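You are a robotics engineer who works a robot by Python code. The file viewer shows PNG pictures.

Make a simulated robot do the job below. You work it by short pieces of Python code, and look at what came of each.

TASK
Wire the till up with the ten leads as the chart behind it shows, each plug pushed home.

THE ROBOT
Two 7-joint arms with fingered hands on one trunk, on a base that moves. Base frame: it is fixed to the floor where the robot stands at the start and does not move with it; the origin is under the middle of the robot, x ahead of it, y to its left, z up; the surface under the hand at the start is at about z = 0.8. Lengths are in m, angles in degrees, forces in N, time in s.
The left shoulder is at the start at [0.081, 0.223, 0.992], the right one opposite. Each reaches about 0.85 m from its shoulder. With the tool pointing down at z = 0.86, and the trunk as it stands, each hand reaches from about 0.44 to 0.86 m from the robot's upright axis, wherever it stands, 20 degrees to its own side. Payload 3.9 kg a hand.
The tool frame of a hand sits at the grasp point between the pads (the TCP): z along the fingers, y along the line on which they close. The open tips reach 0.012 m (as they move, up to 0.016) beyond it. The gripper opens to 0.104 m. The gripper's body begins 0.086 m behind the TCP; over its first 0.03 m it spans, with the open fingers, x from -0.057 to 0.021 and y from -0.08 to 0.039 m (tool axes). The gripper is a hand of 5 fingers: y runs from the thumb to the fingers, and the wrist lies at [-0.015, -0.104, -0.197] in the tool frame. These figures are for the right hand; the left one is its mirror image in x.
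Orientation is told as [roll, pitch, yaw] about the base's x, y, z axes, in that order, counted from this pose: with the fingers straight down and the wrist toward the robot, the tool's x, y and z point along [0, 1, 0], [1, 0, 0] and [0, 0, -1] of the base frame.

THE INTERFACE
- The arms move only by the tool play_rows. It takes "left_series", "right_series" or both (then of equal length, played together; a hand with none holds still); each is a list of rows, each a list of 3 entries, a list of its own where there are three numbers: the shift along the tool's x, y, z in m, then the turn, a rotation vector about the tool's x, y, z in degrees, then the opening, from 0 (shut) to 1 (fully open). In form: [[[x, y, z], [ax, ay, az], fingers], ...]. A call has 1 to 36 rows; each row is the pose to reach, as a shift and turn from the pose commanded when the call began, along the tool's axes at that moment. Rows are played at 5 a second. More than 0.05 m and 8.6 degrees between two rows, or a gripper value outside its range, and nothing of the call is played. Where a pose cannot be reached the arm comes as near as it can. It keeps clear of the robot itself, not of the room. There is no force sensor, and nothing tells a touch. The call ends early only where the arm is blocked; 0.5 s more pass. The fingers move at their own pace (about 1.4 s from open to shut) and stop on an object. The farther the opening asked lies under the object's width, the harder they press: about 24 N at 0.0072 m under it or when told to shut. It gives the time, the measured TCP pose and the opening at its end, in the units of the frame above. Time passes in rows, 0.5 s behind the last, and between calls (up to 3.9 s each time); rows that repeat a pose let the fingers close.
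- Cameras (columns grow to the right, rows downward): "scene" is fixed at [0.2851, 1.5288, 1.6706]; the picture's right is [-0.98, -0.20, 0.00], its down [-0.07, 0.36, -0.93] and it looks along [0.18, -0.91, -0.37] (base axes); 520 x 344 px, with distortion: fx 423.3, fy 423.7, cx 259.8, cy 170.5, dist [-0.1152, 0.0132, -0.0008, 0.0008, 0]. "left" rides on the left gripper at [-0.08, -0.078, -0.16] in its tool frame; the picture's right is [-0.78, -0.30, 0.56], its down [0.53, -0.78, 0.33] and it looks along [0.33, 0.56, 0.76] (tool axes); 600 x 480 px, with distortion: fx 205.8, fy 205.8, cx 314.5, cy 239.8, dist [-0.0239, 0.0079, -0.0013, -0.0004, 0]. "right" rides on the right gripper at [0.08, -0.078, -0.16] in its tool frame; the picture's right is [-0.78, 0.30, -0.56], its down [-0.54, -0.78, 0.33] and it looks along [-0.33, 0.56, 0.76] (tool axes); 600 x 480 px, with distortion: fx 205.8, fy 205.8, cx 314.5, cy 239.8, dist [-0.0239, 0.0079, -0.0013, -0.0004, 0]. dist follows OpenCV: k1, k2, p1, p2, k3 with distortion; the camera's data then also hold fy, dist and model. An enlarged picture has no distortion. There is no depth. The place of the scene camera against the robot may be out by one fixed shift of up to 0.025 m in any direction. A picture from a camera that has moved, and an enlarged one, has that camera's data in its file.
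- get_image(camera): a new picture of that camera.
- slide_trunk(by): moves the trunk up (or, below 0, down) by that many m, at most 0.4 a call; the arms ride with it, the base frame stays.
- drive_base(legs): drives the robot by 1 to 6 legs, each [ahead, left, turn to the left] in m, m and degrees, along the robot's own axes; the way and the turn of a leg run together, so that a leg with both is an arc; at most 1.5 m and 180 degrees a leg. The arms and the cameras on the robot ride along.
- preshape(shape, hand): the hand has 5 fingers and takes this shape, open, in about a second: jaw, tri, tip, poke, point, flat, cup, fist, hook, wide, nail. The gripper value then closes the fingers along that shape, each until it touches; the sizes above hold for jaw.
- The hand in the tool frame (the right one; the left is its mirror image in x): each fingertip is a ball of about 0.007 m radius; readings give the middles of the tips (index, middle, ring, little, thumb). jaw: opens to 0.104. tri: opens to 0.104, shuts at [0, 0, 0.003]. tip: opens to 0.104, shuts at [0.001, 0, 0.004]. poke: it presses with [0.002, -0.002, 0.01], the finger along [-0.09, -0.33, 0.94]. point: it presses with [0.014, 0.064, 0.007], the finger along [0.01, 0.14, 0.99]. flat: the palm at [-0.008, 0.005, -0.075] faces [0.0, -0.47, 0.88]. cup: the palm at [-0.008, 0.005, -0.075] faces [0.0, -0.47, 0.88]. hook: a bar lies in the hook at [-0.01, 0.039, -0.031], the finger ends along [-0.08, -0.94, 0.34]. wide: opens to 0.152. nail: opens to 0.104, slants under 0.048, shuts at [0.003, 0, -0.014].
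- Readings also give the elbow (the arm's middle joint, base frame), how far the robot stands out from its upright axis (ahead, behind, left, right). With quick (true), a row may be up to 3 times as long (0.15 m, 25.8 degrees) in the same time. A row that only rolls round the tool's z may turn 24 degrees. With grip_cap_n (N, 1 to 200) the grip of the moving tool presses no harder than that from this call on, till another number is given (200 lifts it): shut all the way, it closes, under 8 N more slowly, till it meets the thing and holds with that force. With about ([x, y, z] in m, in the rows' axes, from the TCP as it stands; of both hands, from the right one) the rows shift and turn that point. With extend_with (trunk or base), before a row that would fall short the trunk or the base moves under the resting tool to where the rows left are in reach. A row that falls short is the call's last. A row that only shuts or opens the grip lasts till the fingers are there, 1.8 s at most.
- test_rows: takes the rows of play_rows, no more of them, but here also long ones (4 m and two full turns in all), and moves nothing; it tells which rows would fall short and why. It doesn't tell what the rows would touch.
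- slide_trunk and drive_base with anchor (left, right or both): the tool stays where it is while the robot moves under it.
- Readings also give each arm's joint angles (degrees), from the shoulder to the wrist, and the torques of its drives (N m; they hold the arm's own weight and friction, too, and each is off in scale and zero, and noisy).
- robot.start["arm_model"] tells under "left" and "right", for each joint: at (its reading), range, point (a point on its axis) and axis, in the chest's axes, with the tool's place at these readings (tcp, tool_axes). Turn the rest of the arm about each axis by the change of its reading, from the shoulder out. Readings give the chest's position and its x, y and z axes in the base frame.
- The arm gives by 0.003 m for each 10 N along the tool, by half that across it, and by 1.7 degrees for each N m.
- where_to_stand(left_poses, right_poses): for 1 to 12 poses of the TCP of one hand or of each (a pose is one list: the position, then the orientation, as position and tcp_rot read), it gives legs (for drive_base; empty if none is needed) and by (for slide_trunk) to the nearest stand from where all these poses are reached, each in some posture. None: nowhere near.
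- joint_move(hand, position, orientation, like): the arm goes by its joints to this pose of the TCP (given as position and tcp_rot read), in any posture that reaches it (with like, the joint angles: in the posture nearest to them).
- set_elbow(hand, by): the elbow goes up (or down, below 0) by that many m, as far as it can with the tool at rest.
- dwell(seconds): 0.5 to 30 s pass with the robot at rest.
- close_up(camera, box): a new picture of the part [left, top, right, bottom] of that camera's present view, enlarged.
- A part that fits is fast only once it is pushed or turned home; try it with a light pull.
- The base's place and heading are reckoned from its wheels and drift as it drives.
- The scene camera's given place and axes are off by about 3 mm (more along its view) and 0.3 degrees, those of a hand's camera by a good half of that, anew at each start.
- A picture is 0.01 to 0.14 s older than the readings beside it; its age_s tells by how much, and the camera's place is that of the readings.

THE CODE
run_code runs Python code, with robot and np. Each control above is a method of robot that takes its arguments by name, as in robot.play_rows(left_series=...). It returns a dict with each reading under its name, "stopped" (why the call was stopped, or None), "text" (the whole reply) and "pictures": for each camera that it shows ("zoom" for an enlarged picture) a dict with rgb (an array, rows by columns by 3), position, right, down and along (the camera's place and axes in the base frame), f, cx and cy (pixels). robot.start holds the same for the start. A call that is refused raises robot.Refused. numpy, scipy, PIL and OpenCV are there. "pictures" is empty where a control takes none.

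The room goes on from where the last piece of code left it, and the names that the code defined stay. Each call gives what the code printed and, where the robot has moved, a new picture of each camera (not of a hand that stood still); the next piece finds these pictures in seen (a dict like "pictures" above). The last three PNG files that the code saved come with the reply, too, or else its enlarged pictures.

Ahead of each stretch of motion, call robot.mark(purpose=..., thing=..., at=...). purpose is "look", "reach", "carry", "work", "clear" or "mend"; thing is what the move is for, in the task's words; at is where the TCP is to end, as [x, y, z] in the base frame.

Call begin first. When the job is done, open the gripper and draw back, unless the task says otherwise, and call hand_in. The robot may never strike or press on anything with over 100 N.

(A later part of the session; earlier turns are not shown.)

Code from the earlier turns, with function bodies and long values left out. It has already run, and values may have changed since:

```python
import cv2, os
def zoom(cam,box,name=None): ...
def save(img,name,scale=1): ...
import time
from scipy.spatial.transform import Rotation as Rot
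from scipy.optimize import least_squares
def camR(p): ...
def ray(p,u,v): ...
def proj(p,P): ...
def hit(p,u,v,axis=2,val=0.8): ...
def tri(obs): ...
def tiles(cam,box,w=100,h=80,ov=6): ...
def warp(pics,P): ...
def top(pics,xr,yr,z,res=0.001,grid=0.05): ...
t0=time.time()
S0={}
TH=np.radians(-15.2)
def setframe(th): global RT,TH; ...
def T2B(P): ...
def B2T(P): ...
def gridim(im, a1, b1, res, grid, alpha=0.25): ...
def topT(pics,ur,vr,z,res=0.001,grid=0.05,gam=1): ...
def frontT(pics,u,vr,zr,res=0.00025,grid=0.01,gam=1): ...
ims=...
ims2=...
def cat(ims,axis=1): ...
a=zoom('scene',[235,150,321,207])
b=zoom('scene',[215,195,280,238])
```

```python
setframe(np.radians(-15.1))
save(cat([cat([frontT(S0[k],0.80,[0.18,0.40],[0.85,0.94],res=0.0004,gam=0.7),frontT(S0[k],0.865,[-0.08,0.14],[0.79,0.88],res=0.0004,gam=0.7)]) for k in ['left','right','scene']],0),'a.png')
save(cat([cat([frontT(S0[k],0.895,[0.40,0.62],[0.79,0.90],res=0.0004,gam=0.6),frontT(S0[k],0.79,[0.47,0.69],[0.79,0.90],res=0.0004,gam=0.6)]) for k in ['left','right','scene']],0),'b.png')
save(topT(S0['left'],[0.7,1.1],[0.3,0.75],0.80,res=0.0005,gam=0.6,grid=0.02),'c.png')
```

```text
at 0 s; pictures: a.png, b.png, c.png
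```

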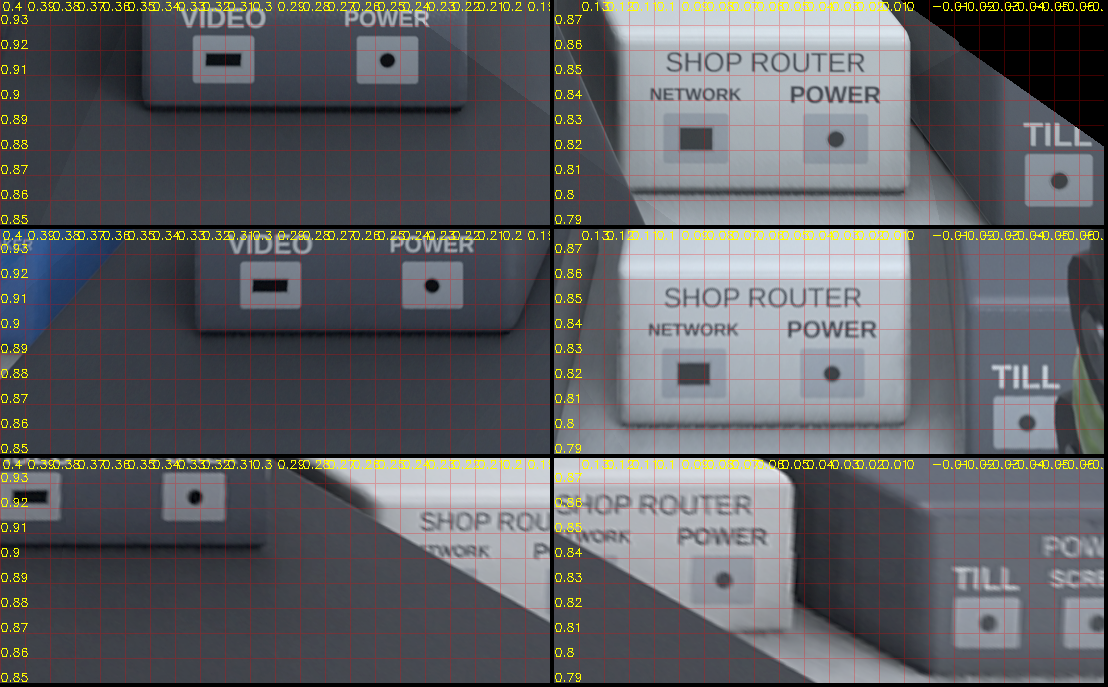

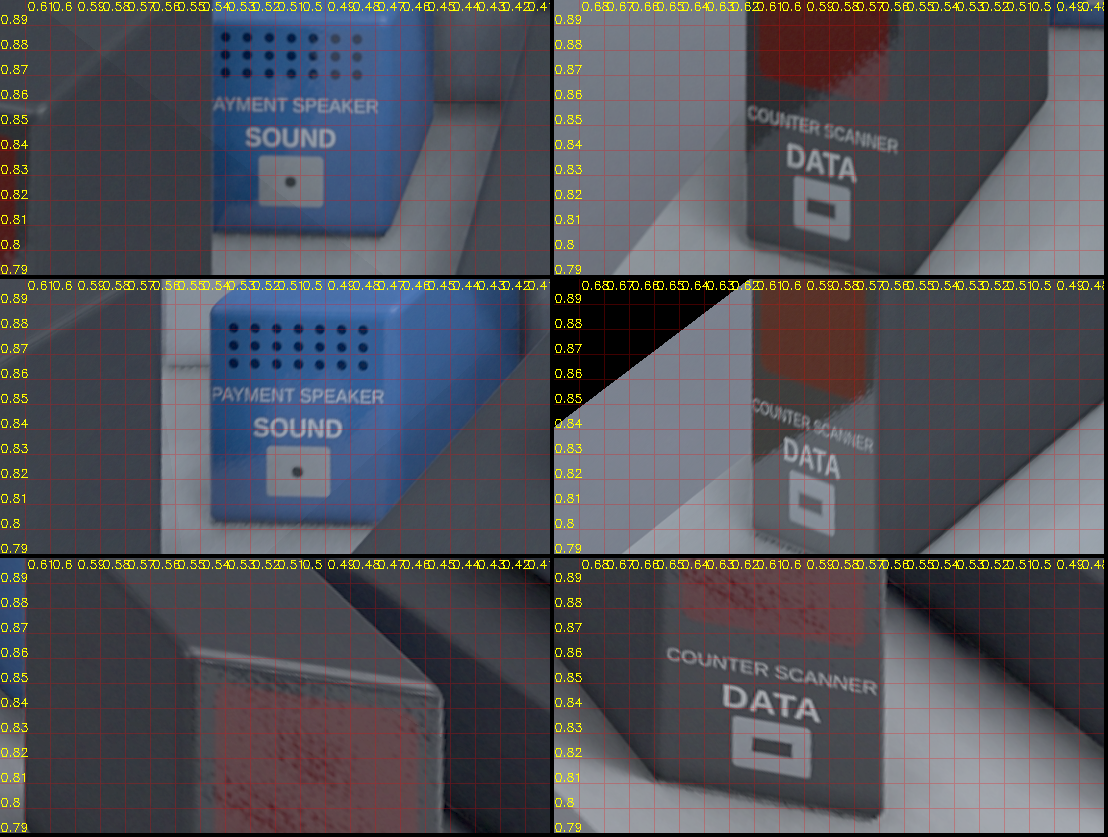

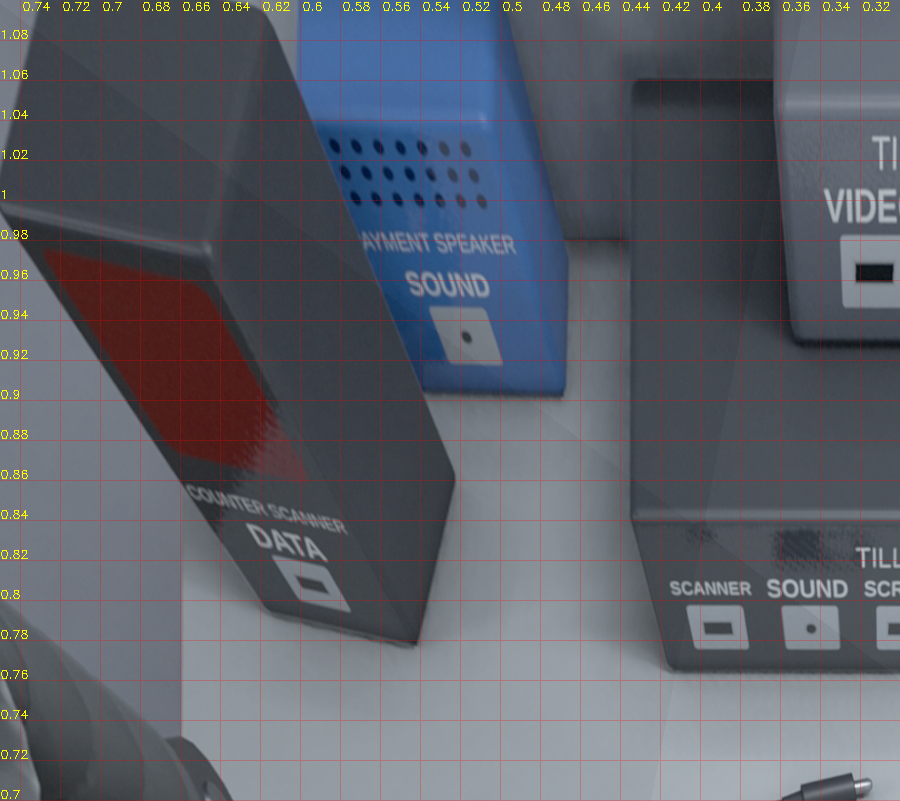

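```python
a=zoom('scene',[265,80,375,153]); b=zoom('scene',[300,150,520,344])
save(a['rgb'],'a.png',2); save((255*(b['rgb']/255.)**0.7),'b.png',2)
AM=robot.start['arm_model']
R0=np.array([[0,1,0],[1,0,0],[0,0,-1.]]).T
def rpy2R(r): return Rot.from_euler('xyz',r,degrees=True).as_matrix()@R0
def R2rpy(R): return Rot.from_matrix(R@R0.T).as_euler('xyz',degrees=True)
def rodr(a,t):
    K=np.array([[0,-a[2],a[1]],[a[2],0,-a[0]],[-a[1],a[0],0]]); return np.eye(3)+np.sin(t)*K+(1-np.cos(t))*K@K
ARM={}
for h in AM:
    m=AM[h]; ax=np.array(m['axis']); ax/=np.linalg.norm(ax,axis=1)[:,None]
    ARM[h]=dict(at=np.array(m['at']),rng=np.array(m['range']),pt=np.array(m['point']),ax=ax,tcp=np.array(m['tcp']),R=Rot.from_matrix(np.array(m['tool_axes']).T).as_matrix())
def fk(h,q,ch):
    m=ARM[h]; R=ch[1].copy(); p=ch[0].copy(); pts=[];axs=[]
    for i in range(7):
        pts.append(R@m['pt'][i]+p); axs.append(R@m['ax'][i])
        Ri=rodr(m['ax'][i],np.radians(q[i]-m['at'][i]))
        p=p+R@(m['pt'][i]-Ri@m['pt'][i]); R=R@Ri
    return R@m['tcp']+p,R@m['R'],np.array(pts),np.array(axs)
def chest(r): return np.array(r['chest position']),Rot.from_matrix(np.array(r['chest axes']).T).as_matrix()
ST=robot.start
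for h in AM:
    p,R,pts,_=fk(h,ST[h+'_joint angles'],chest(ST)); print(p,R2rpy(R),pts[3],pts[5],pts[1])
```

```text
[0.47501452 0.28703889 1.08981575] [ 0.01275248 -0.01116365  0.00295523] [0.27736335 0.47744348 1.05814571] [0.37047461 0.3020003  1.28697167] [0.08128848 0.22269547 0.99199399]
[ 0.43797345 -0.15286194  1.14354008] [-0.08192902 -0.01341362 -0.02647621] [ 0.30175148 -0.40443903  1.15436644] [ 0.33342336 -0.16751089  1.34081273] [ 0.08132196 -0.22340464  0.99194748]
at 0 s; pictures: a.png, b.png
```

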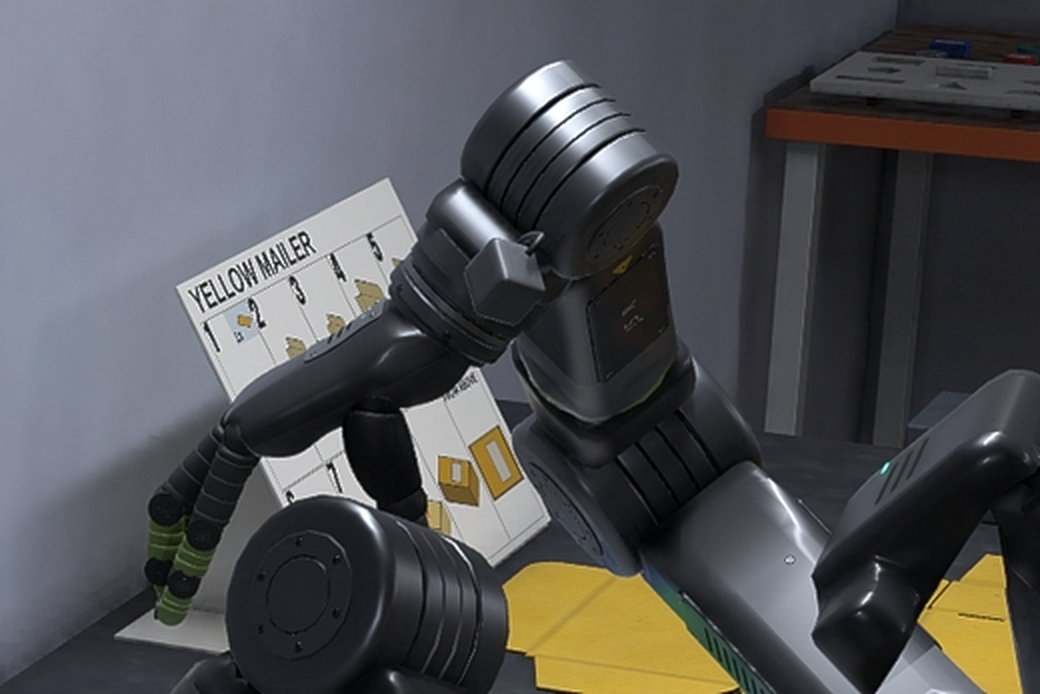

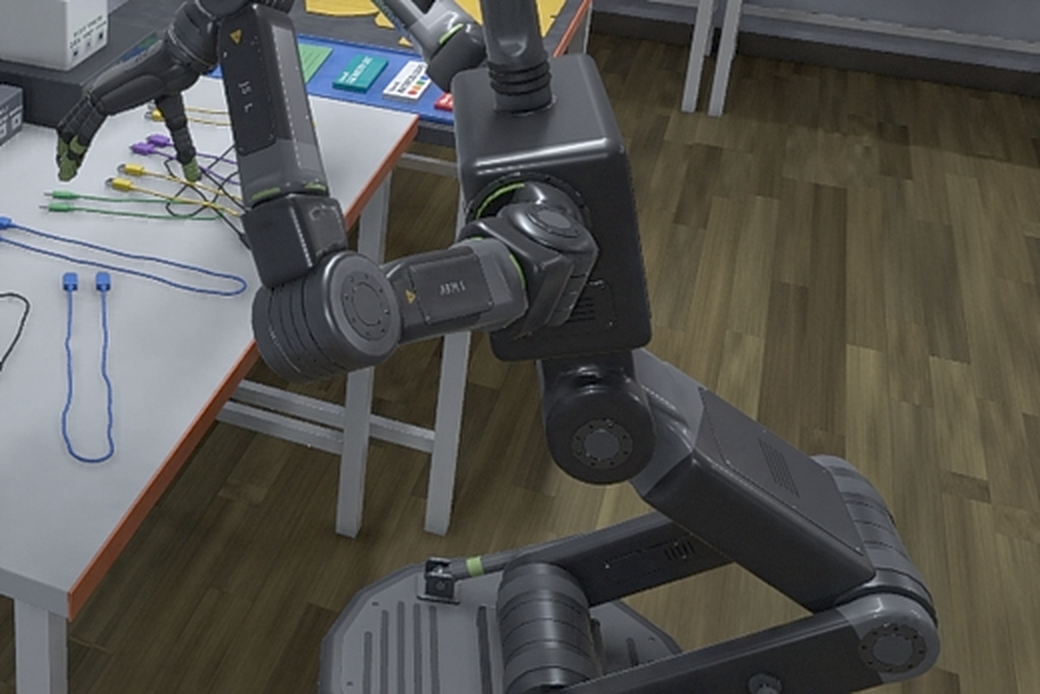

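```python
a=zoom('right',[222,272,292,328]); b=zoom('scene',[268,186,308,216])
save(a['rgb'],'a.png',2); save(b['rgb'],'b.png',2)
import scipy; print(scipy.__version__, cv2.__version__, os.cpu_count())
```

```text
1.16.1 4.12.0 2
at 0 s; pictures: a.png, b.png
```

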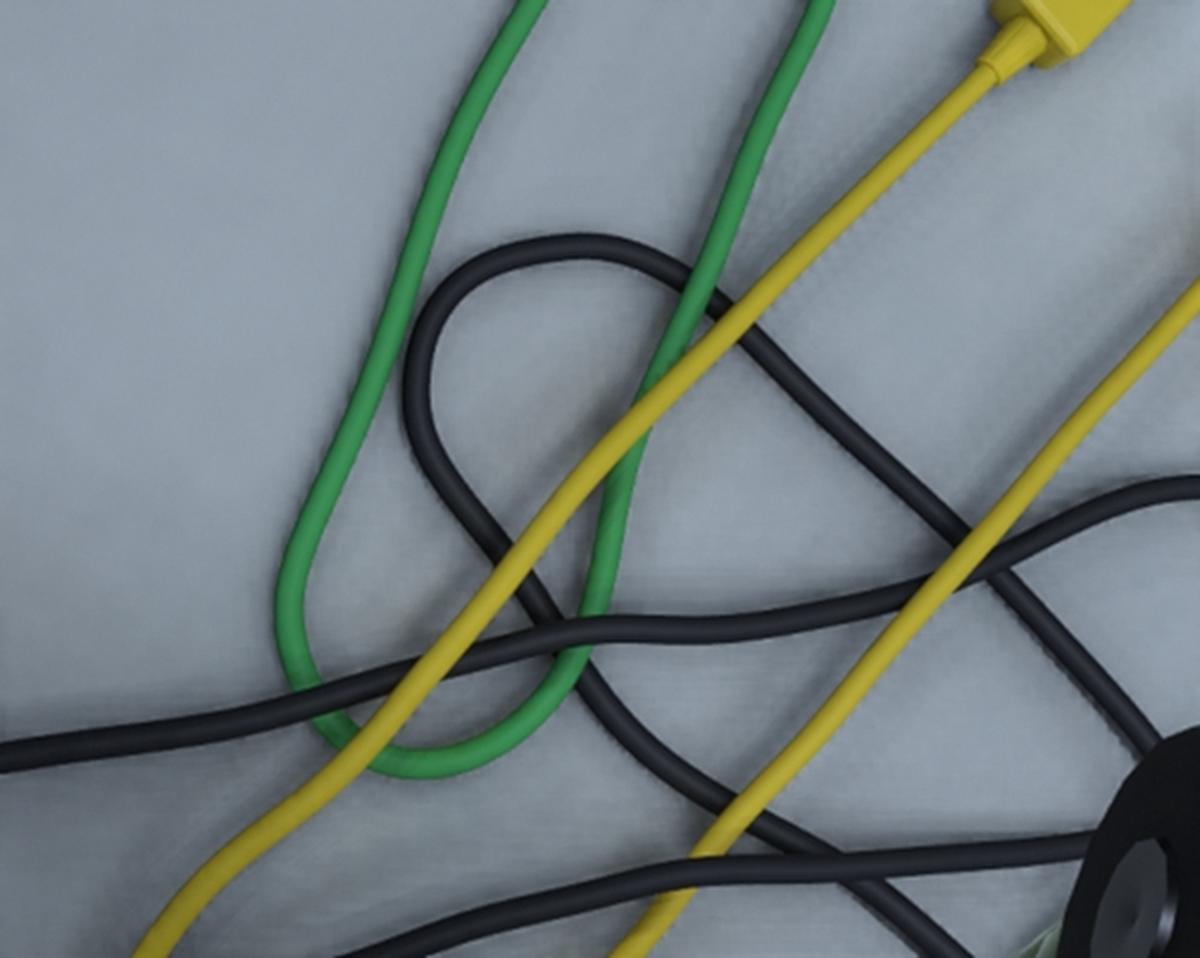

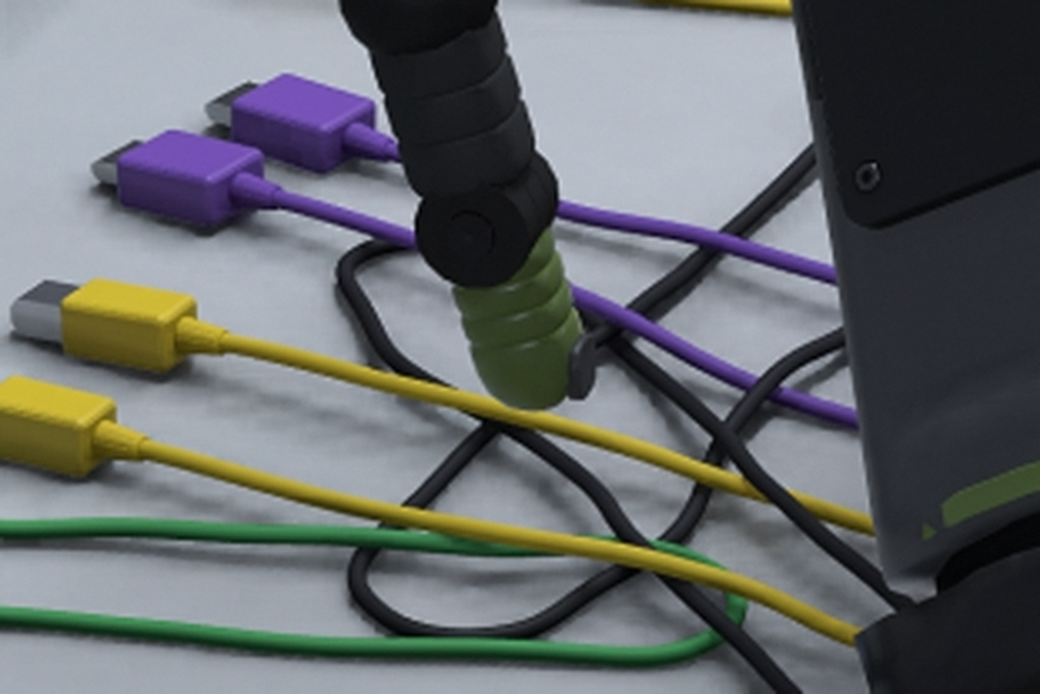

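```python
robot.mark(purpose='reach',thing='plug of the first lead',at=[0.4769,0.2884,1.0884])
r=robot.preshape(shape='tip',hand='left'); print(r['text']); LAST=r
a=zoom('scene',[235,155,310,205]); b=zoom('left',[200,180,400,380])
save((255*(a['rgb']/255.)**0.7),'a.png',2); save((255*(b['rgb']/255.)**0.7),'b.png',1.5)
```

```text
t: 0.9
left_position: [0.477, 0.2889, 1.0882]
left_tcp_rot: [-0.1, 0.0, 0.1]
left_finger_gap: 0.1032
left_shape: tip
left_fingertips: [[-0.0009, 0.0574, 0.0037], [0.009, -0.0044, -0.0431], [0.0246, -0.0084, -0.0509], [0.0375, -0.0078, -0.0559], [0.0001, -0.059, 0.0014]]
left_joint angles: [119.4, 53.7, -48.7, 103.8, 82.1, -115.3, 43.7]
left_joint torques: [11.06, -2.3, 5.27, -1.91, -0.56, 0.55, -0.06]
left_elbow: [0.2758, 0.4778, 1.0588]
right_position: [0.4409, -0.1518, 1.1425]
right_tcp_rot: [-0.1, 0.2, -0.1]
right_finger_gap: 0.1035
right_shape: jaw
right_fingertips: [[0.0062, 0.0587, 0.0025], [-0.0114, 0.0594, 0.004], [-0.0276, 0.0593, -0.0003], [-0.0435, 0.0565, -0.0188], [-0.0001, -0.0595, 0.0022]]
right_joint angles: [138.9, 36.5, -63.2, 100.4, -87.3, 115.3, -116.0]
right_joint torques: [11.32, -1.11, 4.25, -1.13, -0.59, -0.13, 0.1]
right_elbow: [0.3016, -0.4027, 1.156]
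trunk travel left (down, up): [-0.125, 0.266]
robot x, y, heading: [0.0025, -0.0018, -0.1]
stands out: [0.544, 0.439, 0.558, 0.479]
chest position: [0.0446, 0.0002, 1.0012]
chest axes: [[0.968, -0.0001, -0.2508], [0.0, 1.0, -0.0006], [0.2508, 0.0006, 0.968]]
at 1 s; pictures: scene, a.png, b.png
```

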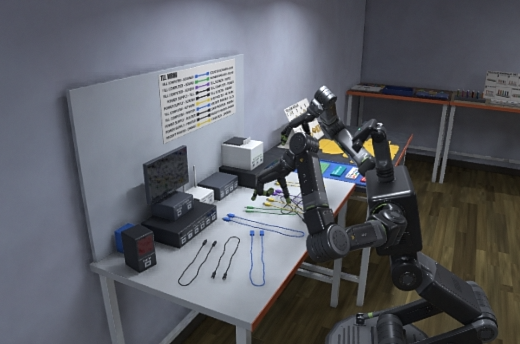

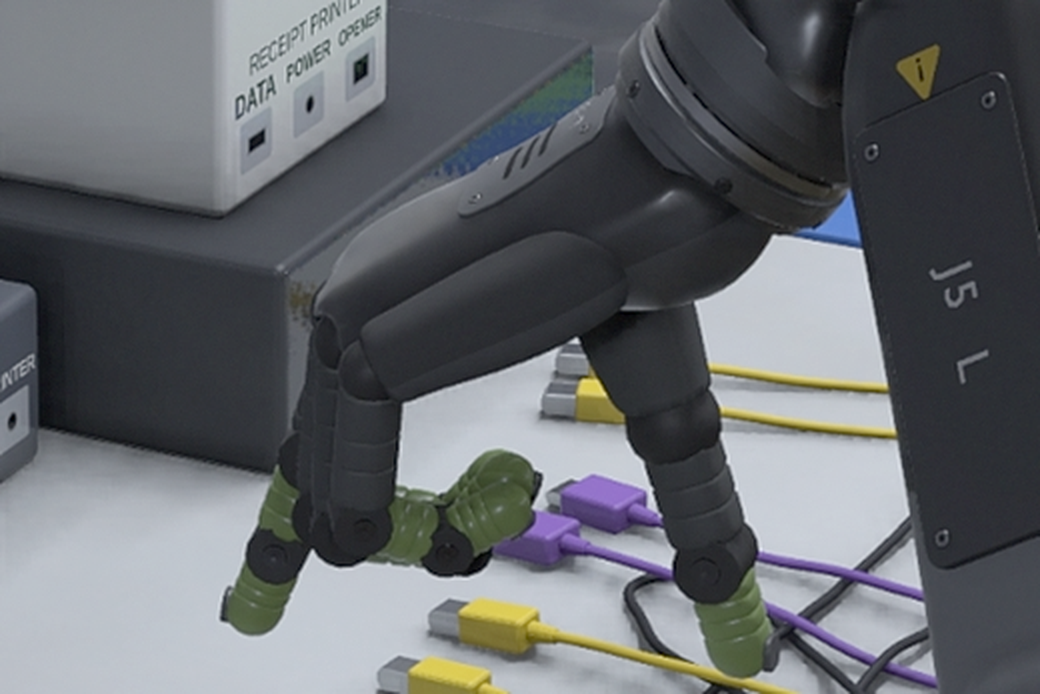

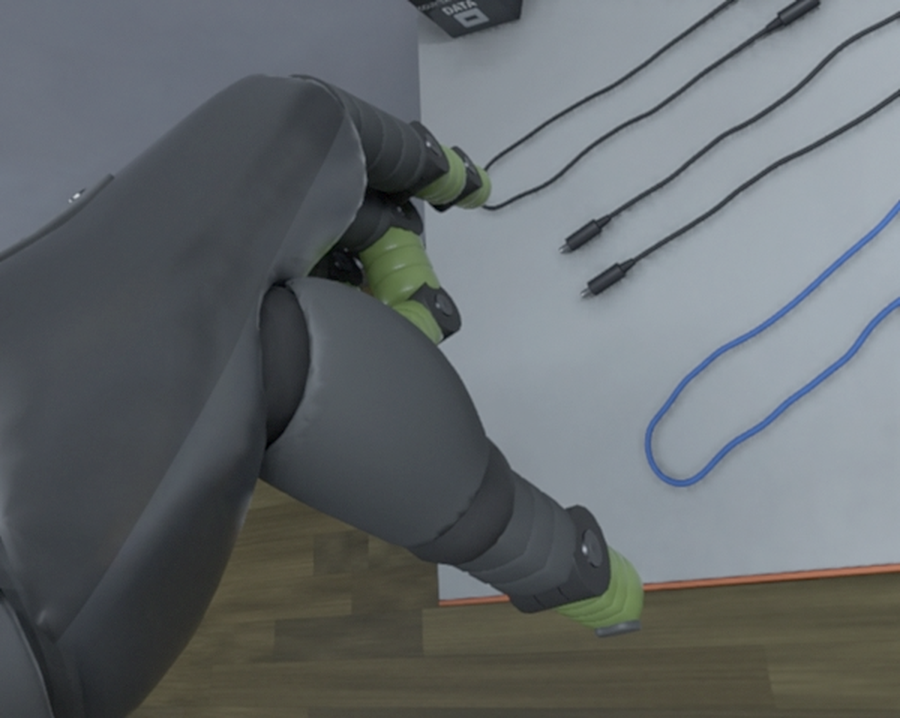

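```python
def isect(ps,axs):
    A=np.zeros((3,3));b=np.zeros(3)
    for p,a in zip(ps,axs):
        M=np.eye(3)-np.outer(a,a);A+=M;b+=M@p
    return np.linalg.solve(A,b)
for h in ARM:
    m=ARM[h]; m['S']=isect(m['pt'][:3],m['ax'][:3]); m['W']=isect(m['pt'][4:],m['ax'][4:]); m['Wt']=m['R'].T@(m['W']-m['tcp'])
    qs=np.linspace(2,144,300); m['q4']=qs
    m['d4']=np.array([np.linalg.norm(m['pt'][3]+rodr(m['ax'][3],np.radians(q-m['at'][3]))@(m['W']-m['pt'][3])-m['S']) for q in qs])
    print(h,m['S'],m['Wt'],m['d4'].max(),qs[m['d4'].argmax()],m['d4'].min())
def rodv(a,t):
    K=np.array([[0,-a[2],a[1]],[a[2],0,-a[0]],[-a[1],a[0],0]]); t=np.asarray(t)[...,None,None]
    return np.eye(3)+np.sin(t)*K+(1-np.cos(t))*(K@K)
def ang(a,u,v):
    u=u-(u@a)[...,None]*a; v=v-(v@a)[...,None]*a
    return np.arctan2(np.cross(u,v)@a,(u*v).sum(-1))
def dec(R,ax):
    a1,a2,a3=ax; q=R@a3; c=a1@a2
    al=(c*(a2@a3)-q@a1)/(c*c-1); be=(c*(q@a1)-a2@a3)/(c*c-1); cr=np.cross(a1,a2)
    g=np.sqrt(np.maximum(1-al**2-be**2-2*al*be*c,0)/(cr@cr)); out=[]
    for s in (1,-1):
        z=al[:,None]*a1+be[:,None]*a2+s*g[:,None]*cr
        t2=ang(a2,np.broadcast_to(a3,z.shape),z); t1=ang(a1,z,q)
        R3=np.swapaxes(rodv(a1,t1)@rodv(a2,t2),1,2)@R
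        t3=ang(a3,np.broadcast_to(a2,z.shape),R3@a2)
        out.append(np.degrees(np.stack([t1,t2,t3],1)))
    return out
def wrap(x): return (x+180)%360-180
def ikall(h,p,R,ch,n=90):
    m=ARM[h]; pc=ch[1].T@(p-ch[0]); Rc=ch[1].T@R; w=pc+Rc@m['Wt']-m['S']; d=np.linalg.norm(w)
    k=m['d4'].argmax()
    if d>m['d4'][k] or d<m['d4'][-1]: return np.zeros((0,7)),np.zeros((0,3)),np.zeros(0),d
    q4=np.interp(d,m['d4'][k:][::-1],m['q4'][k:][::-1]); R4=rodr(m['ax'][3],np.radians(q4-m['at'][3]))
    w0=m['pt'][3]+R4@(m['W']-m['pt'][3])-m['S']; w0/=np.linalg.norm(w0); wn=w/d
    cr=np.cross(w0,wn); Ra=rodr(cr/np.linalg.norm(cr),np.arctan2(np.linalg.norm(cr),w0@wn))
    Rs=rodv(wn,np.linspace(-np.pi,np.pi,n,endpoint=False))@Ra
    Rw=np.swapaxes(Rs@R4,1,2)@Rc@m['R'].T
    E=(m['S']+Rs@(m['pt'][3]-m['S']))@ch[1].T+ch[0]
    Q=[];EE=[]
    for s in dec(Rs,m['ax'][:3]):
        for w_ in dec(Rw,m['ax'][4:]):
            q=np.concatenate([s,np.full((n,1),q4-m['at'][3]),w_],1)+m['at']
            mid=m['rng'].mean(1); q=wrap(q-mid)+mid; Q.append(q);EE.append(E)
    Q=np.concatenate(Q);EE=np.concatenate(EE)
    mg=np.minimum(Q-m['rng'][:,0],m['rng'][:,1]-Q)[:,[0,1,2,4,5,6]].min(1)
    ok=mg>-0.5
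    return Q[ok],EE[ok],mg[ok],d
for h in ARM:
    p,R,_,_=fk(h,ST[h+'_joint angles'],chest(ST)); Q,E,mg,d=ikall(h,p,R,chest(ST),360)
    i=np.abs(Q-ST[h+'_joint angles']).sum(1).argmin(); print(Q[i].round(1),E[i],len(Q))
def toolR(h,phi,al=30,cfg='B',roll=0):
    # in table frame -> base
    d=np.array([np.cos(np.radians(phi)),np.sin(np.radians(phi)),0]); up=np.array([0,0,1.]); a=np.radians(al)
    s=1 if (h=='right')==(cfg=='B') else -1
    z=d*np.sin(a)-up*np.cos(a); x=s*(d*np.cos(a)+up*np.sin(a)); y=np.cross(z,x)
    return RT@rodr(d,np.radians(roll))@np.stack([x,y,z],1)
def chestat(u,v,hd,dz=0,pitch=14.5):
    Rb=RT@Rot.from_euler('z',hd,degrees=True).as_matrix()
    return T2B([u,v,0])+Rb@np.array([0.042,0.002,1.0012+dz]),Rb@Rot.from_euler('y',pitch,degrees=True).as_matrix()
PL={'K1':(0.68,0.33,-76),'K2':(0.53,0.5,104),'B1':(0.55,0.175,-64),'B2':(0.72,0.11,0),'G':(0.68,0,19),'Y1':(0.63,-0.11,-3),'P':(0.635,-0.22,-10),'K3':(0.395,-0.02,140),'K4':(0.51,-0.316,-92),'Y2':(0.685,-0.35,15)}
SK={'cSCAN':(0.763,0.388,0.821,0),'cPOW':(0.763,0.168,0.821,0),'sVID':(0.835,0.31,0.886,0),'rNET':(0.863,0.084,0.821,0),'pTILL':(0.845,-0.045,0.821,0),'pPRN':(0.845,-0.177,0.821,0),'prDATA':(0.8,-0.28,0.91,0),'cash':(0.76,-0.34,0.821,0),'scan':(0.785,0.58,0.821,-13.5),'spk':(0.9,0.503,0.821,0)}
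def best(h,p,R,ch):
    Q,E,mg,d=ikall(h,p,R,ch)
    Ec=(E-ch[0])@ch[1]; sg=1 if h=='left' else -1
    ok=(E[:,2]>0.9)&(sg*Ec[:,1]>0.12)
    if not ok.any(): return None,d
    i=np.where(ok)[0][mg[ok].argmax()]
    return (Q[i],E[i],mg[i]),d
def table(ch,cfg='B',al=30):
    for n,v in list(PL.items())+list(SK.items()):
        p=T2B([v[0],v[1],0.81]) if len(v)==3 else T2B([v[0]-0.018,v[1],v[2]]); s=n.ljust(7)
        for h in ['left','right']:
            b,d=best(h,p,toolR(h,v[-1],al,cfg),ch)
            s+=(' d%.2f '%d)+('m%3d %s ez%.2f'%(b[2],' '.join('%4d'%x for x in b[0]),b[1][2]) if b else '-').ljust(48)
        print(s)
table(chestat(0.15,0.1,0)); print(); table(chestat(0.15,0.1,0,0.12))
```

```text
left [0.03769894 0.22250264 0.000363  ] [ 0.01502374 -0.1044655  -0.19721127] 0.6312513885776798 7.224080267558529 0.2340106474666058
right [ 3.78074358e-02 -2.23592711e-01  7.92864226e-05] [-0.01498849 -0.10447481 -0.19724995] 0.6313848852493832 7.224080267558529 0.23390513547194375
[ 119.4   53.6  -48.7  103.8   82.1 -115.3   43.7] [0.27734751 0.47745209 1.05815946] 236
[ 138.9   36.6  -63.2  100.5  -87.3  115.3 -116. ] [ 0.30185882 -0.40438518  1.15428072] 178
K1      d0.34 m 62   89   72  -76  123   58  -52   83 ez0.97   d0.79 -                                               
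K2      d0.44 m 10  -38  134   32   99  -55  104   56 ez1.12   d0.54 -                                               
B1      d0.20 -                                                d0.57 -                                               
B2      d0.50 m 15  126   -7 -120   83  -92   96    3 ez1.11   d0.51 m 13  123   -8 -116   80  -95  101    2 ez1.09  
G       d0.60 -                                                d0.36 m 23  130   16 -121  117 -110   91    0 ez1.12  
Y1      d0.60 -                                                d0.32 m 18  136   26 -128  126 -101   96   16 ez1.14  
P       d0.69 -                                                d0.32 m 14  135   46 -131  127 -112  100    5 ez1.10  
K3      d0.46 m 20  100   -2  -89   92  130  -75  -30 ez0.97   d0.19 -                                               
K4      d0.56 -                                                d0.40 m 12  -31  134   23  108  118 -100 -130 ez1.14  
Y2      d0.89 -                                                d0.36 m 37  118   81 -108  118   43  -77  129 ez1.00  
cSCAN   d0.41 m 21  129   38 -125  107 -115   91  -12 ez1.10   d0.74 -                                               
cPOW    d0.48 m 22  130    0 -124   87  -93   92    0 ez1.12   d0.56 -                                               
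sVID    d0.49 m 23  131   21 -121   84 -105   91  -21 ez1.12   d0.72 -                                               
rNET    d0.61 -                                                d0.59 m 13  110   -9 -104   47   62 -100  154 ez1.02  
pTILL   d0.68 -                                                d0.52 m 23  123   10 -123   76 -104   89  -15 ez1.09  
pPRN    d0.78 -                                                d0.49 m 26  123   30 -120   85 -116   86  -23 ez1.08  
prDATA  d0.84 -                                                d0.45 m 23  134   49 -118   95 -117   91  -36 ez1.10  
cash    d0.87 -                                                d0.42 m 27  122   63 -113  104 -130   87  -35 ez1.03  
scan    d0.44 m 42  113   70 -103   98   47  -72  123 ez1.01   d0.95 -                                               
spk     d0.55 m 36  113   38 -108   67 -125   78  -44 ez1.03   d0.91 -                                               

K1      d0.36 m 71   61   67  -66  117   39  -43   86 ez1.02   d0.80 -                                               
K2      d0.46 m 13  113   50 -129   93  -70  101   61 ez1.13   d0.56 -                                               
B1      d0.25 m 23   89   38 -112  141   11  -90  148 ez1.03   d0.59 -                                               
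B2      d0.52 m 16  106   -6 -119   78 -109   98    7 ez1.11   d0.53 m 13  105   -9 -117   74 -110   99    6 ez1.11  
G       d0.61 -                                                d0.39 m 22  111   14 -124  111 -127   92    6 ez1.14  
Y1      d0.62 -                                                d0.35 m 15  112   25 -128  120 -119   99   22 ez1.14  
P       d0.70 -                                                d0.34 m 17  113   45 -129  121 -128   97   13 ez1.14  
K3      d0.48 m 20   80   -2  -89   87  111  -78  -34 ez0.98   d0.24 m 71   33   75  -52  143   76  -39   13 ez1.02  
K4      d0.57 -                                                d0.42 m 13  116   54 -132  103  -79  101   56 ez1.14  
Y2      d0.90 -                                                d0.38 m 41   45   73  -47  112   23  -73  130 ez1.03  
cSCAN   d0.43 m 25  110   37 -121  102 -130   89   -5 ez1.13   d0.75 -                                               
cPOW    d0.50 m 21  112    0 -125   83 -107   91    6 ez1.15   d0.58 -                                               
sVID    d0.50 m 26  116   21 -120   83 -116   88  -13 ez1.17   d0.72 -                                               
rNET    d0.62 -                                                d0.61 m 11   90  -11  -90   39   35  -97  153 ez1.03  
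pTILL   d0.69 -                                                d0.53 m 26  107    9 -120   71 -117   87  -10 ez1.12  
pPRN    d0.79 -                                                d0.51 m 30  105   30 -115   80 -129   84  -17 ez1.11  
prDATA  d0.84 -                                                d0.45 m 28  119   49 -118   97 -127   84  -26 ez1.16  
cash    d0.88 -                                                d0.44 m 27   75   61  -74   99   28  -87  142 ez1.03  
scan    d0.46 m 46   69   65  -67   93   29  -68  124 ez1.03   d0.95 -                                               
spk     d0.56 m 37   86   36  -80   61   31  -77  133 ez1.03   d0.92 -
at 1 s; pictures: none, as the robot has not moved
```

```python
def bestf(h,p,R,ch,fam=1,n=60):
    Q,E,mg,d=ikall(h,p,R,ch,n)
    if len(Q)==0: return None,d
    Ec=(E-ch[0])@ch[1]; sg=1 if h=='left' else -1
    ok=(E[:,2]>0.91)&(sg*Ec[:,1]>0.14)&(Q[:,5]*fam>0)&(Q[:,0]>0)&(Q[:,2]<40)
    if not ok.any(): return None,d
    i=np.where(ok)[0][mg[ok].argmax()]
    return (Q[i],E[i],mg[i]),d
def mp(h,fam,hd,dz,phi=0,al=30,cfg='B'):
    print(h,'fam',fam,'hd',hd,'dz',dz,'phi',phi,cfg); vs=np.arange(0.7,-0.71,-0.07); print('     '+''.join('%4d'%round(v*100) for v in vs))
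    ch=chestat(0,0,hd,dz); R=toolR(h,phi,al,cfg)
    for u in np.arange(0.75,0.29,-0.075):
        s='%.2f '%u
        for v in vs:
            b,d=bestf(h,T2B([u,v,0.825]),R,ch,fam)
            s+=('%4d'%b[2]) if b and d<0.615 else '   .'
        print(s)
mp('right',1,0,0.1);mp('right',1,30,0.1);mp('left',-1,0,0.1);mp('left',-1,-30,0.1);mp('right',1,0,0.1,al=42,cfg='A')
```

```text
right fam 1 hd 0 dz 0.1 phi 0 B
       70  63  56  49  42  35  28  21  14   7   0  -7 -14 -21 -28 -35 -42 -49 -56 -63 -70
0.75    .   .   .   .   .   .   .   .   .   .   .   .  25  32  35  35  34  37   .   .   .
0.68    .   .   .   .   .   .   .   .   .   .  12  22  25  27  28  31  29  30  33  35   .
0.60    .   .   .   .   .   .   .   .   .   .  14  22  20  22  24  27  25  24  25  29  37
0.53    .   .   .   .   .   .   .   .   .   .  13  19  19  17  18  21  21  18  19  22  28
0.45    .   .   .   .   .   .   .   .   .   .  12  18  18  14  12  15  16  12  18  21  27
0.38    .   .   .   .   .   .   .   .   .   .   1  15  17  12   .   .   .   9  11  15  23
0.30    .   .   .   .   .   .   .   .   .   .   .   4  15   .   .   .   .   .   8  15  22
right fam 1 hd 30 dz 0.1 phi 0 B
       70  63  56  49  42  35  28  21  14   7   0  -7 -14 -21 -28 -35 -42 -49 -56 -63 -70
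0.75    .   .   .   .   .   .   .   .   .  21  22  21  23  26  29  25  25  34  40  50   .
0.68    .   .   .   .   .   .   .  16  17  17  18  16  17  19  22  29  33  35  38  43  49
0.60    .   .   .   .   .   .   .  15  15  16  15  12  12  13  19  29  26  24  26  32  37
0.53    .   .   .   .   .   .   .  15  16  16  14  10   8   3  25  21  16  15  18  21  30
0.45    .   .   .   .   .   .   .  12  18  17  16  10   .   .   .   .   5   7   9  11  30
0.38    .   .   .   .   .   .   .   0  15  20  18   .   .   .   .   .   .   2  12  23  31
0.30    .   .   .   .   .   .   .   .   3  15  18   .   .   .   .   .   .  17  24  26  19
left fam -1 hd 0 dz 0.1 phi 0 B
       70  63  56  49  42  35  28  21  14   7   0  -7 -14 -21 -28 -35 -42 -49 -56 -63 -70
0.75    .   .  58  47  40  34  29  26  25   .   .   .   .   .   .   .   .   .   .   .   .
0.68    .  57  47  39  31  25  18  14  12  11   .   .   .   .   .   .   .   .   .   .   .
0.60   61  50  42  32  25  17  10   5   2   0   0   .   .   .   .   .   .   .   .   .   .
0.53   59  48  39  29  19  10   3   8  11  11   7   .   .   .   .   .   .   .   .   .   .
0.45   48  38  29  28  16   5   9  15  18  18  11   .   .   .   .   .   .   .   .   .   .
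0.38   38  36  32  21   .   .   .  13  17  14   .   .   .   .   .   .   .   .   .   .   .
0.30   27  25  24   .   .   .   .   .  14   4   .   .   .   .   .   .   .   .   .   .   .
left fam -1 hd -30 dz 0.1 phi 0 B
       70  63  56  49  42  35  28  21  14   7   0  -7 -14 -21 -28 -35 -42 -49 -56 -63 -70
0.75    .  65  50  42  37  28  22  15  11   8   7  14   .   .   .   .   .   .   .   .   .
0.68   49  43  39  32  24  17  14   8   2   2   2   0   .   6   .   .   .   .   .   .   .
0.60   36  31  29  29  25  15   1   0   7  12  14  12   8   0   .   .   .   .   .   .   .
0.53   30  24  19  19  22  16   5   4   9  10  15  15  15  13   .   .   .   .   .   .   .
0.45   29  22  18  16  19   .   .   .   .  11  16  17  18  12   .   .   .   .   .   .   .
0.38   32  25  20  17   .   .   .   .   .   .  19  20  15   .   .   .   .   .   .   .   .
0.30   20  24  26  24   .   .   .   .   .   .  18  14   3   .   .   .   .   .   .   .   .
right fam 1 hd 0 dz 0.1 phi 0 A
       70  63  56  49  42  35  28  21  14   7   0  -7 -14 -21 -28 -35 -42 -49 -56 -63 -70
0.75    .   .   .   .   .   .   .   .   .  27  38  47  54  60  63  61   .   .   .   .   .
0.68    .   .   .   .   .   .   .  13  26  35  41  50  61  72  73  69  62  49   .   .   .
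0.60    .   .   .   .   .   .   .  16  19  23  29  38  50  63  76  74  69  58  44   .   .
0.53    .   .   .   .   .   .   .  16  12  10  18  27  40  56  74  71  67  61  51   .   .
0.45    .   .   .   .   .   .   .  11   6   4   6  17  32  50   .  50  48  48  51  40   .
0.38    .   .   .   .   .   .   .   8   3   .   .   .   .   .  44  38  36  37  41  43   .
0.30    .   .   .   .   .   .   .   .   3   .   .   .   .   .   .  26  25  27  31  38  24
at 1 s; pictures: none, as the robot has not moved
```

```python
HOLE={'usb':(0.013,0.0055),'aud':(0.0045,),'hdmi':(0.0152,0.0055),'net':(0.0128,0.009),'bar':(0.0064,)}
MAP={'cSCAN':[0.763,0.388,0.821,0,'usb'],'cSOUND':[0.763,0.344,0.821,0,'aud'],'cSCREEN':[0.763,0.300,0.821,0,'hdmi'],'cNET':[0.763,0.256,0.821,0,'net'],'cPRN':[0.763,0.212,0.821,0,'usb'],'cPOW':[0.763,0.168,0.821,0,'bar'],
'sVID':[0.835,0.311,0.886,0,'hdmi'],'sPOW':[0.835,0.241,0.886,0,'bar'],'rNET':[0.865,0.084,0.821,0,'net'],'rPOW':[0.865,0.028,0.821,0,'bar'],
'pTILL':[0.845,-0.047,0.821,0,'bar'],'scan':[0.786,0.581,0.821,-13.5,'usb'],'spk':[0.902,0.504,0.821,0,'aud']}
def sframe(s):
    m=MAP[s] if isinstance(s,str) else s
    return T2B(m[:3]),RT@Rot.from_euler('z',m[3],degrees=True).as_matrix()
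def patch(pics,c,R,w,h,res):
    a=(np.arange(int(round(h/res))|1)); a=-(a-a.mean())*res; b=np.arange(int(round(w/res))|1); b=-(b-b.mean())*res
    A,B=np.meshgrid(a,b,indexing='ij'); P=c+A[...,None]*R[:,2]+B[...,None]*R[:,1]
    return warp(pics,P),A,B
def findsock(pics,s,rng=0.008,res=0.0002):
    m=MAP[s] if isinstance(s,str) else s
    c,R=sframe(m); im,A,B=patch(pics,c,R,0.024+2*rng,0.018+2*rng,res); g=im.astype(np.float32).mean(2)
    H=HOLE[m[4]]
    def sd(A,B): return np.hypot(A,B)-H[0]/2 if len(H)==1 else np.maximum(np.abs(B)-H[0]/2,np.abs(A)-H[1]/2)
    a=(np.arange(81)-40)*res;b=(np.arange(111)-55)*res; TA,TB=np.meshgrid(a,b,indexing='ij')
    tp=np.clip(sd(TA,TB)/0.0008+0.5,0,1).astype(np.float32)
    cc=cv2.matchTemplate(g,tp,cv2.TM_CCOEFF_NORMED); i,j=np.unravel_index(cc.argmax(),cc.shape); sc=cc.max()
    a0,b0=A[i+40,j+55],B[i+40,j+55]
    for it in range(3):
        D=sd(A-a0,B-b0); hi=np.median(g[(D>0.0015)&(D<0.003)]); lo=np.median(g[D<-0.0007])
        w=np.clip(((hi-g)/max(hi-lo,1)-0.2)/0.6,0,1)*(D<0.0015)
        if w.sum()<1: return None,0,im
        a0=(w*A).sum()/w.sum(); b0=(w*B).sum()/w.sum()
    P=c+a0*R[:,2]+b0*R[:,1]
    im=im.copy(); cv2.drawMarker(im,(int(round((B[0,0]-b0)/res)),int(round((A[0,0]-a0)/res))),(255,0,0),0,9,1)
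    return P,float(sc),im
import copy
def moved(pics,dR,dp,about=None):
    # apply world correction x-> dR(x-about)+about+dp to cameras
    out=[]
    for p in ([pics] if isinstance(pics,dict) else pics):
        q=dict(p); o=p['position'] if about is None else about
        q['position']=dR@(p['position']-o)+o+dp
        for k in ('right','down','along'): q[k]=dR@p[k]
        out.append(q)
    return out
sc0=moved(S0['scene'],np.eye(3),np.array([-0.016,-0.02,0.0]))
OB0={};rows=[]
for k,pics in [('left',S0['left']),('right',S0['right']),('scene',sc0)]:
    row=[]
    for s in MAP:
        P,sc,im=findsock(pics,s,0.01); row.append(cv2.resize(im,None,fx=0.5,fy=0.5))
        if P is not None and sc>0.8: OB0[k,s]=(P-pics[0]['position'])/np.linalg.norm(P-pics[0]['position'])
        print(k,s,None if P is None else (B2T(P)*1000).round(1),round(sc,2))
    rows.append(cat(row))
save(cat(rows,0),'a.png')
```

```text
left cSCAN [763.  386.8 822.7] 0.98
left cSOUND [763.  342.6 822.5] 0.93
left cSCREEN [763.  298.4 822.4] 0.99
left cNET [763.  254.3 822.2] 0.99
left cPRN [763. 210. 822.] 0.98
left cPOW [763.  166.  821.8] 0.97
left sVID [835.  311.3 891.4] 0.99
left sPOW [835.  240.8 891.1] 0.99
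left rNET [865.   83.3 824.6] 0.99
left rPOW [865.   27.4 824.4] 0.98
left pTILL [845.  -48.2 824.4] 0.98
left scan [786.  581.  820.5] 0.98
left spk [902.  506.5 822.1] 0.89
right cSCAN [763.  386.9 818.7] 0.98
right cSOUND [763.  343.1 818.7] 0.98
right cSCREEN [763.  299.3 818.7] 0.98
right cNET [763.  255.6 818.9] 0.99
right cPRN [763.  211.8 818.9] 0.98
right cPOW [763. 168. 819.] 0.98
right sVID [835.  313.7 886.4] 0.99
right sPOW [835.  243.7 886.3] 0.98
right rNET [865.   84.3 822.2] 0.99
right rPOW [865.   29.  822.2] 0.98
right pTILL [845.  -46.1 822.6] 0.94
right scan [786.5 582.9 814.3] 0.96
right spk [902.  507.5 816.6] 0.95
scene cSCAN [763. 386. 821.] 0.98
scene cSOUND [763.  342.4 820.8] 0.95
scene cSCREEN [763.  298.8 820.5] 0.97
scene cNET [763.  255.1 820.4] 0.98
scene cPRN [763.  211.3 820.2] 0.97
scene cPOW [763.  167.8 820.2] 0.97
scene sVID [835.  307.6 888.1] 0.98
scene sPOW [835.  238.5 887.8] 0.97
scene rNET [865.   89.6 827.4] 0.28
scene rPOW [865.   33.4 822.5] 0.96
scene pTILL [845.  -41.3 822.5] 0.95
scene scan [784.5 574.6 820. ] 0.99
scene spk [902.  506.1 816.1] 0.19
at 1 s; pictures: a.png
```

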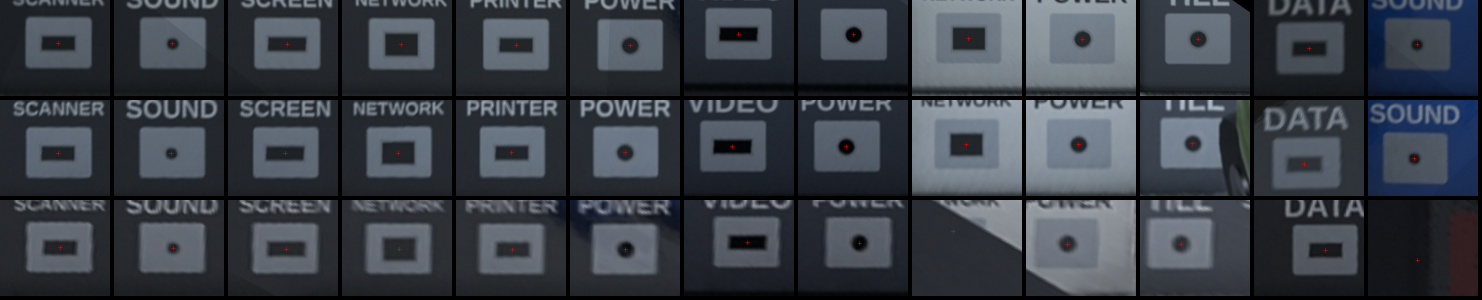

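```python
# views: raw camera pose (position, R with columns right,down,along), station id, observations as camera-frame unit rays
VIEWS=[]; STN=0
def mkview(cam,pics,stn=None):
    p=pics[0]
    return dict(cam=cam,pos=np.array(p['position'],float),R=Rot.from_matrix(camR(p).T).as_matrix(),stn=STN if stn is None else stn,obs={},n=np.zeros(6),pics=pics)
CAL={'left':np.zeros(6),'right':np.zeros(6),'scene':np.array([0,0,0,0,0,0.])}
ODO={0:np.zeros(3)}; ODOC={0:np.zeros(3)}
def odoT(stn,o=None):
    o=ODO[stn] if o is None else o
    R=rodr(np.array([0,0,1.]),o[2]); c=ODOC[stn]
    return R,c-R@c+np.array([o[0],o[1],0])
def rv(v):
    t=np.linalg.norm(v); return np.eye(3) if t<1e-12 else rodr(v/t,t)
def vpose(V,cal=None,n=None,o=None):
    c=CAL[V['cam']] if cal is None else cal; n=V['n'] if n is None else n
    p=V['pos']+V['R']@c[:3]; R=V['R']@rv(c[3:])
    if V['cam']!='scene':
        # reading noise: shift and turn about the TCP
        tcp=p+R@TCPC[V['cam']]; N=rv(n[3:]); p=tcp+N@(p-tcp)+n[:3]; R=N@R
        Ro,to=odoT(V['stn'],o); p=Ro@p+to; R=Ro@R
    return p,R
MOUNT={'left':(np.array([-0.08,-0.078,-0.16]),None),'right':(np.array([0.08,-0.078,-0.16]),None)}
TCPC={}
for h in MOUNT:
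    p=ST['pictures'][h]; Rt=rpy2R(ST[h+'_tcp_rot']); Rc=camR(p).T
    TCPC[h]=Rc.T@(np.array(ST[h+'_position'])-p['position'])
    print(h,Rt.T@(p['position']-ST[h+'_position']),(Rt.T@Rc).T.round(4))
def vpics(V):
    p,R=vpose(V); out=[]
    for q in V['pics']:
        q=dict(q); q['position']=p; q['right'],q['down'],q['along']=R[:,0],R[:,1],R[:,2]; out.append(q)
    return out
def observe(V,names,rng=0.006,thr=0.88,show=None):
    pics=vpics(V); p,R=vpose(V); out={}
    for s in names:
        P,sc,im=findsock(pics,s,rng)
        if show is not None and im.any(): show.append(cv2.resize(im,None,fx=0.5,fy=0.5))
        if P is not None and sc>thr:
            d=R.T@(P-p); V['obs'][s]=d/np.linalg.norm(d); out[s]=((B2T(P)-MAP[s][:3])*1000).round(1).tolist()
    return out
GROUP={'c':['cSCAN','cSOUND','cSCREEN','cNET','cPRN','cPOW'],'s':['sVID','sPOW'],'r':['rNET','rPOW'],'p':['pTILL','pSCREEN','pROUTER','pPRN'],'pr':['prDATA','prPOW','prOPEN']}
LOW=GROUP['c']+GROUP['r']+GROUP['p']+['scan','spk']
def bundle(views=None,verbose=True):
    views=[V for V in (VIEWS if views is None else views) if V['obs']]
    names=[s for s in MAP if any(s in V['obs'] for V in views)]; stns=sorted({V['stn'] for V in views if V['cam']!='scene'}-{0})
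    hv=[V for V in views if V['cam']!='scene']
    x0=np.concatenate([CAL['left'],CAL['right'],CAL['scene']]+[ODO[s] for s in stns]+[V['n'] for V in hv]+[MAP[s][:3] for s in names]+[[0.0]])
    P0=np.array([MAP[s][:3] for s in names]); idx={s:i for i,s in enumerate(names)}
    def unp(x):
        cal=dict(left=x[:6],right=x[6:12],scene=x[12:18]); k=18
        od={0:np.zeros(3)}
        for s in stns: od[s]=x[k:k+3];k+=3
        ns={}
        for V in hv: ns[id(V)]=x[k:k+6];k+=6
        return cal,od,ns,x[k:-1].reshape(-1,3),x[-1]
    def f(x,det=False):
        cal,od,ns,P,sk=unp(x); PB=T2B(P); r=[]
        for V in views:
            p,R=vpose(V,cal[V['cam']],ns.get(id(V)),od.get(V['stn'])); ks=list(V['obs'])
            d=(PB[[idx[s] for s in ks]]-p)@R; L=np.linalg.norm(d,axis=1)[:,None]; e=(d/L-np.array([V['obs'][s] for s in ks]))
            if det: V['res']=(np.linalg.norm(e*L,axis=1)*1000).round(2)
            r.append((e*L/(0.0001+0.00015*L*(0.5 if V['cam']=='scene' else 1))).ravel())
        for h in ('left','right'): r+=[cal[h][:3]/0.002,cal[h][3:]/0.003]
        r+=[cal['scene'][:3]/0.02,cal['scene'][3:]/0.005]
        for s in stns: r.append(od[s]/[0.03,0.03,0.03])
        for V in hv: r+=[ns[id(V)][:3]/0.0004,ns[id(V)][3:]/0.0013]
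        r.append(((P-P0)/0.03).ravel())
        lo=[idx[s] for s in LOW if s in idx]; r.append((P[lo,2]-P[lo,2].mean())/0.0002)
        for g,ss in GROUP.items():
            ii=[idx[s] for s in ss if s in idx]
            if len(ii)>1:
                Q=P[ii]-P[ii].mean(0); r+=[(Q[:,0]-sk*Q[:,1])/0.0002,Q[:,2]/0.0001]
                if len(ii)>2 and len(ii)==len(ss): r.append(np.diff(Q[:,1],2)/0.0001)
        return np.concatenate(r)
    so=least_squares(f,x0,loss='soft_l1',f_scale=2,x_scale=0.001,max_nfev=25)
    cal,od,ns,P,sk=unp(so.x); f(so.x,True)
    for k in CAL: CAL[k]=cal[k].copy()
    for s in stns: ODO[s]=od[s].copy()
    for V in hv: V['n']=ns[id(V)].copy()
    for s in names: MAP[s][:3]=P[idx[s]].tolist()
    if verbose:
        for k in CAL: print(k,(CAL[k][:3]*1000).round(1),np.degrees(CAL[k][3:]).round(2))
        for s in stns: print('odo',s,(ODO[s][:2]*1000).round(1),np.degrees(ODO[s][2]).round(2))
        print('skew',np.degrees(sk).round(2),'cost',round(so.cost,1),'maxres',[float(V['res'].max()) for V in views])
        print({s:(np.array(MAP[s][:3])*1000).round(1).tolist() for s in names})
for k in ['left','right','scene']:
    V=mkview(k,S0[k],0)
    for (kk,s),d in OB0.items():
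        if kk==k: V['obs'][s]=V['R'].T@d
    VIEWS.append(V)
bundle()
VS0=VIEWS[2]
```

```text
left [-0.08046392 -0.07804055 -0.161     ] [[-0.7754 -0.2982  0.5567]
 [ 0.5364 -0.7762  0.3315]
 [ 0.3333  0.5556  0.7617]]
right [ 0.08096112 -0.0801977  -0.15922103] [[-0.7746  0.296  -0.5589]
 [-0.5369 -0.775   0.3335]
 [-0.3344  0.5583  0.7592]]
left [ 1.  -0.1  3.9] [-0.    0.04 -0.1 ]
right [ 1.1  0.1 -3.1] [ 0.02 -0.04  0.07]
scene [16.2 -7.7  6.4] [ 0.05  0.15 -0.24]
skew 0.07 cost 6.3 maxres [0.11, 0.12, 0.15]
{'cSCAN': [761.6, 387.0, 822.6], 'cSOUND': [761.6, 343.3, 822.6], 'cSCREEN': [761.5, 299.5, 822.6], 'cNET': [761.5, 255.7, 822.6], 'cPRN': [761.4, 211.9, 822.6], 'cPOW': [761.4, 168.2, 822.6], 'sVID': [831.2, 312.3, 892.2], 'sPOW': [831.2, 242.7, 892.2], 'rNET': [866.4, 84.9, 822.6], 'rPOW': [866.3, 29.2, 822.6], 'pTILL': [846.4, -46.3, 822.6], 'scan': [781.6, 578.2, 822.7], 'spk': [898.6, 505.7, 822.6]}
at 1 s; pictures: none, as the robot has not moved
```

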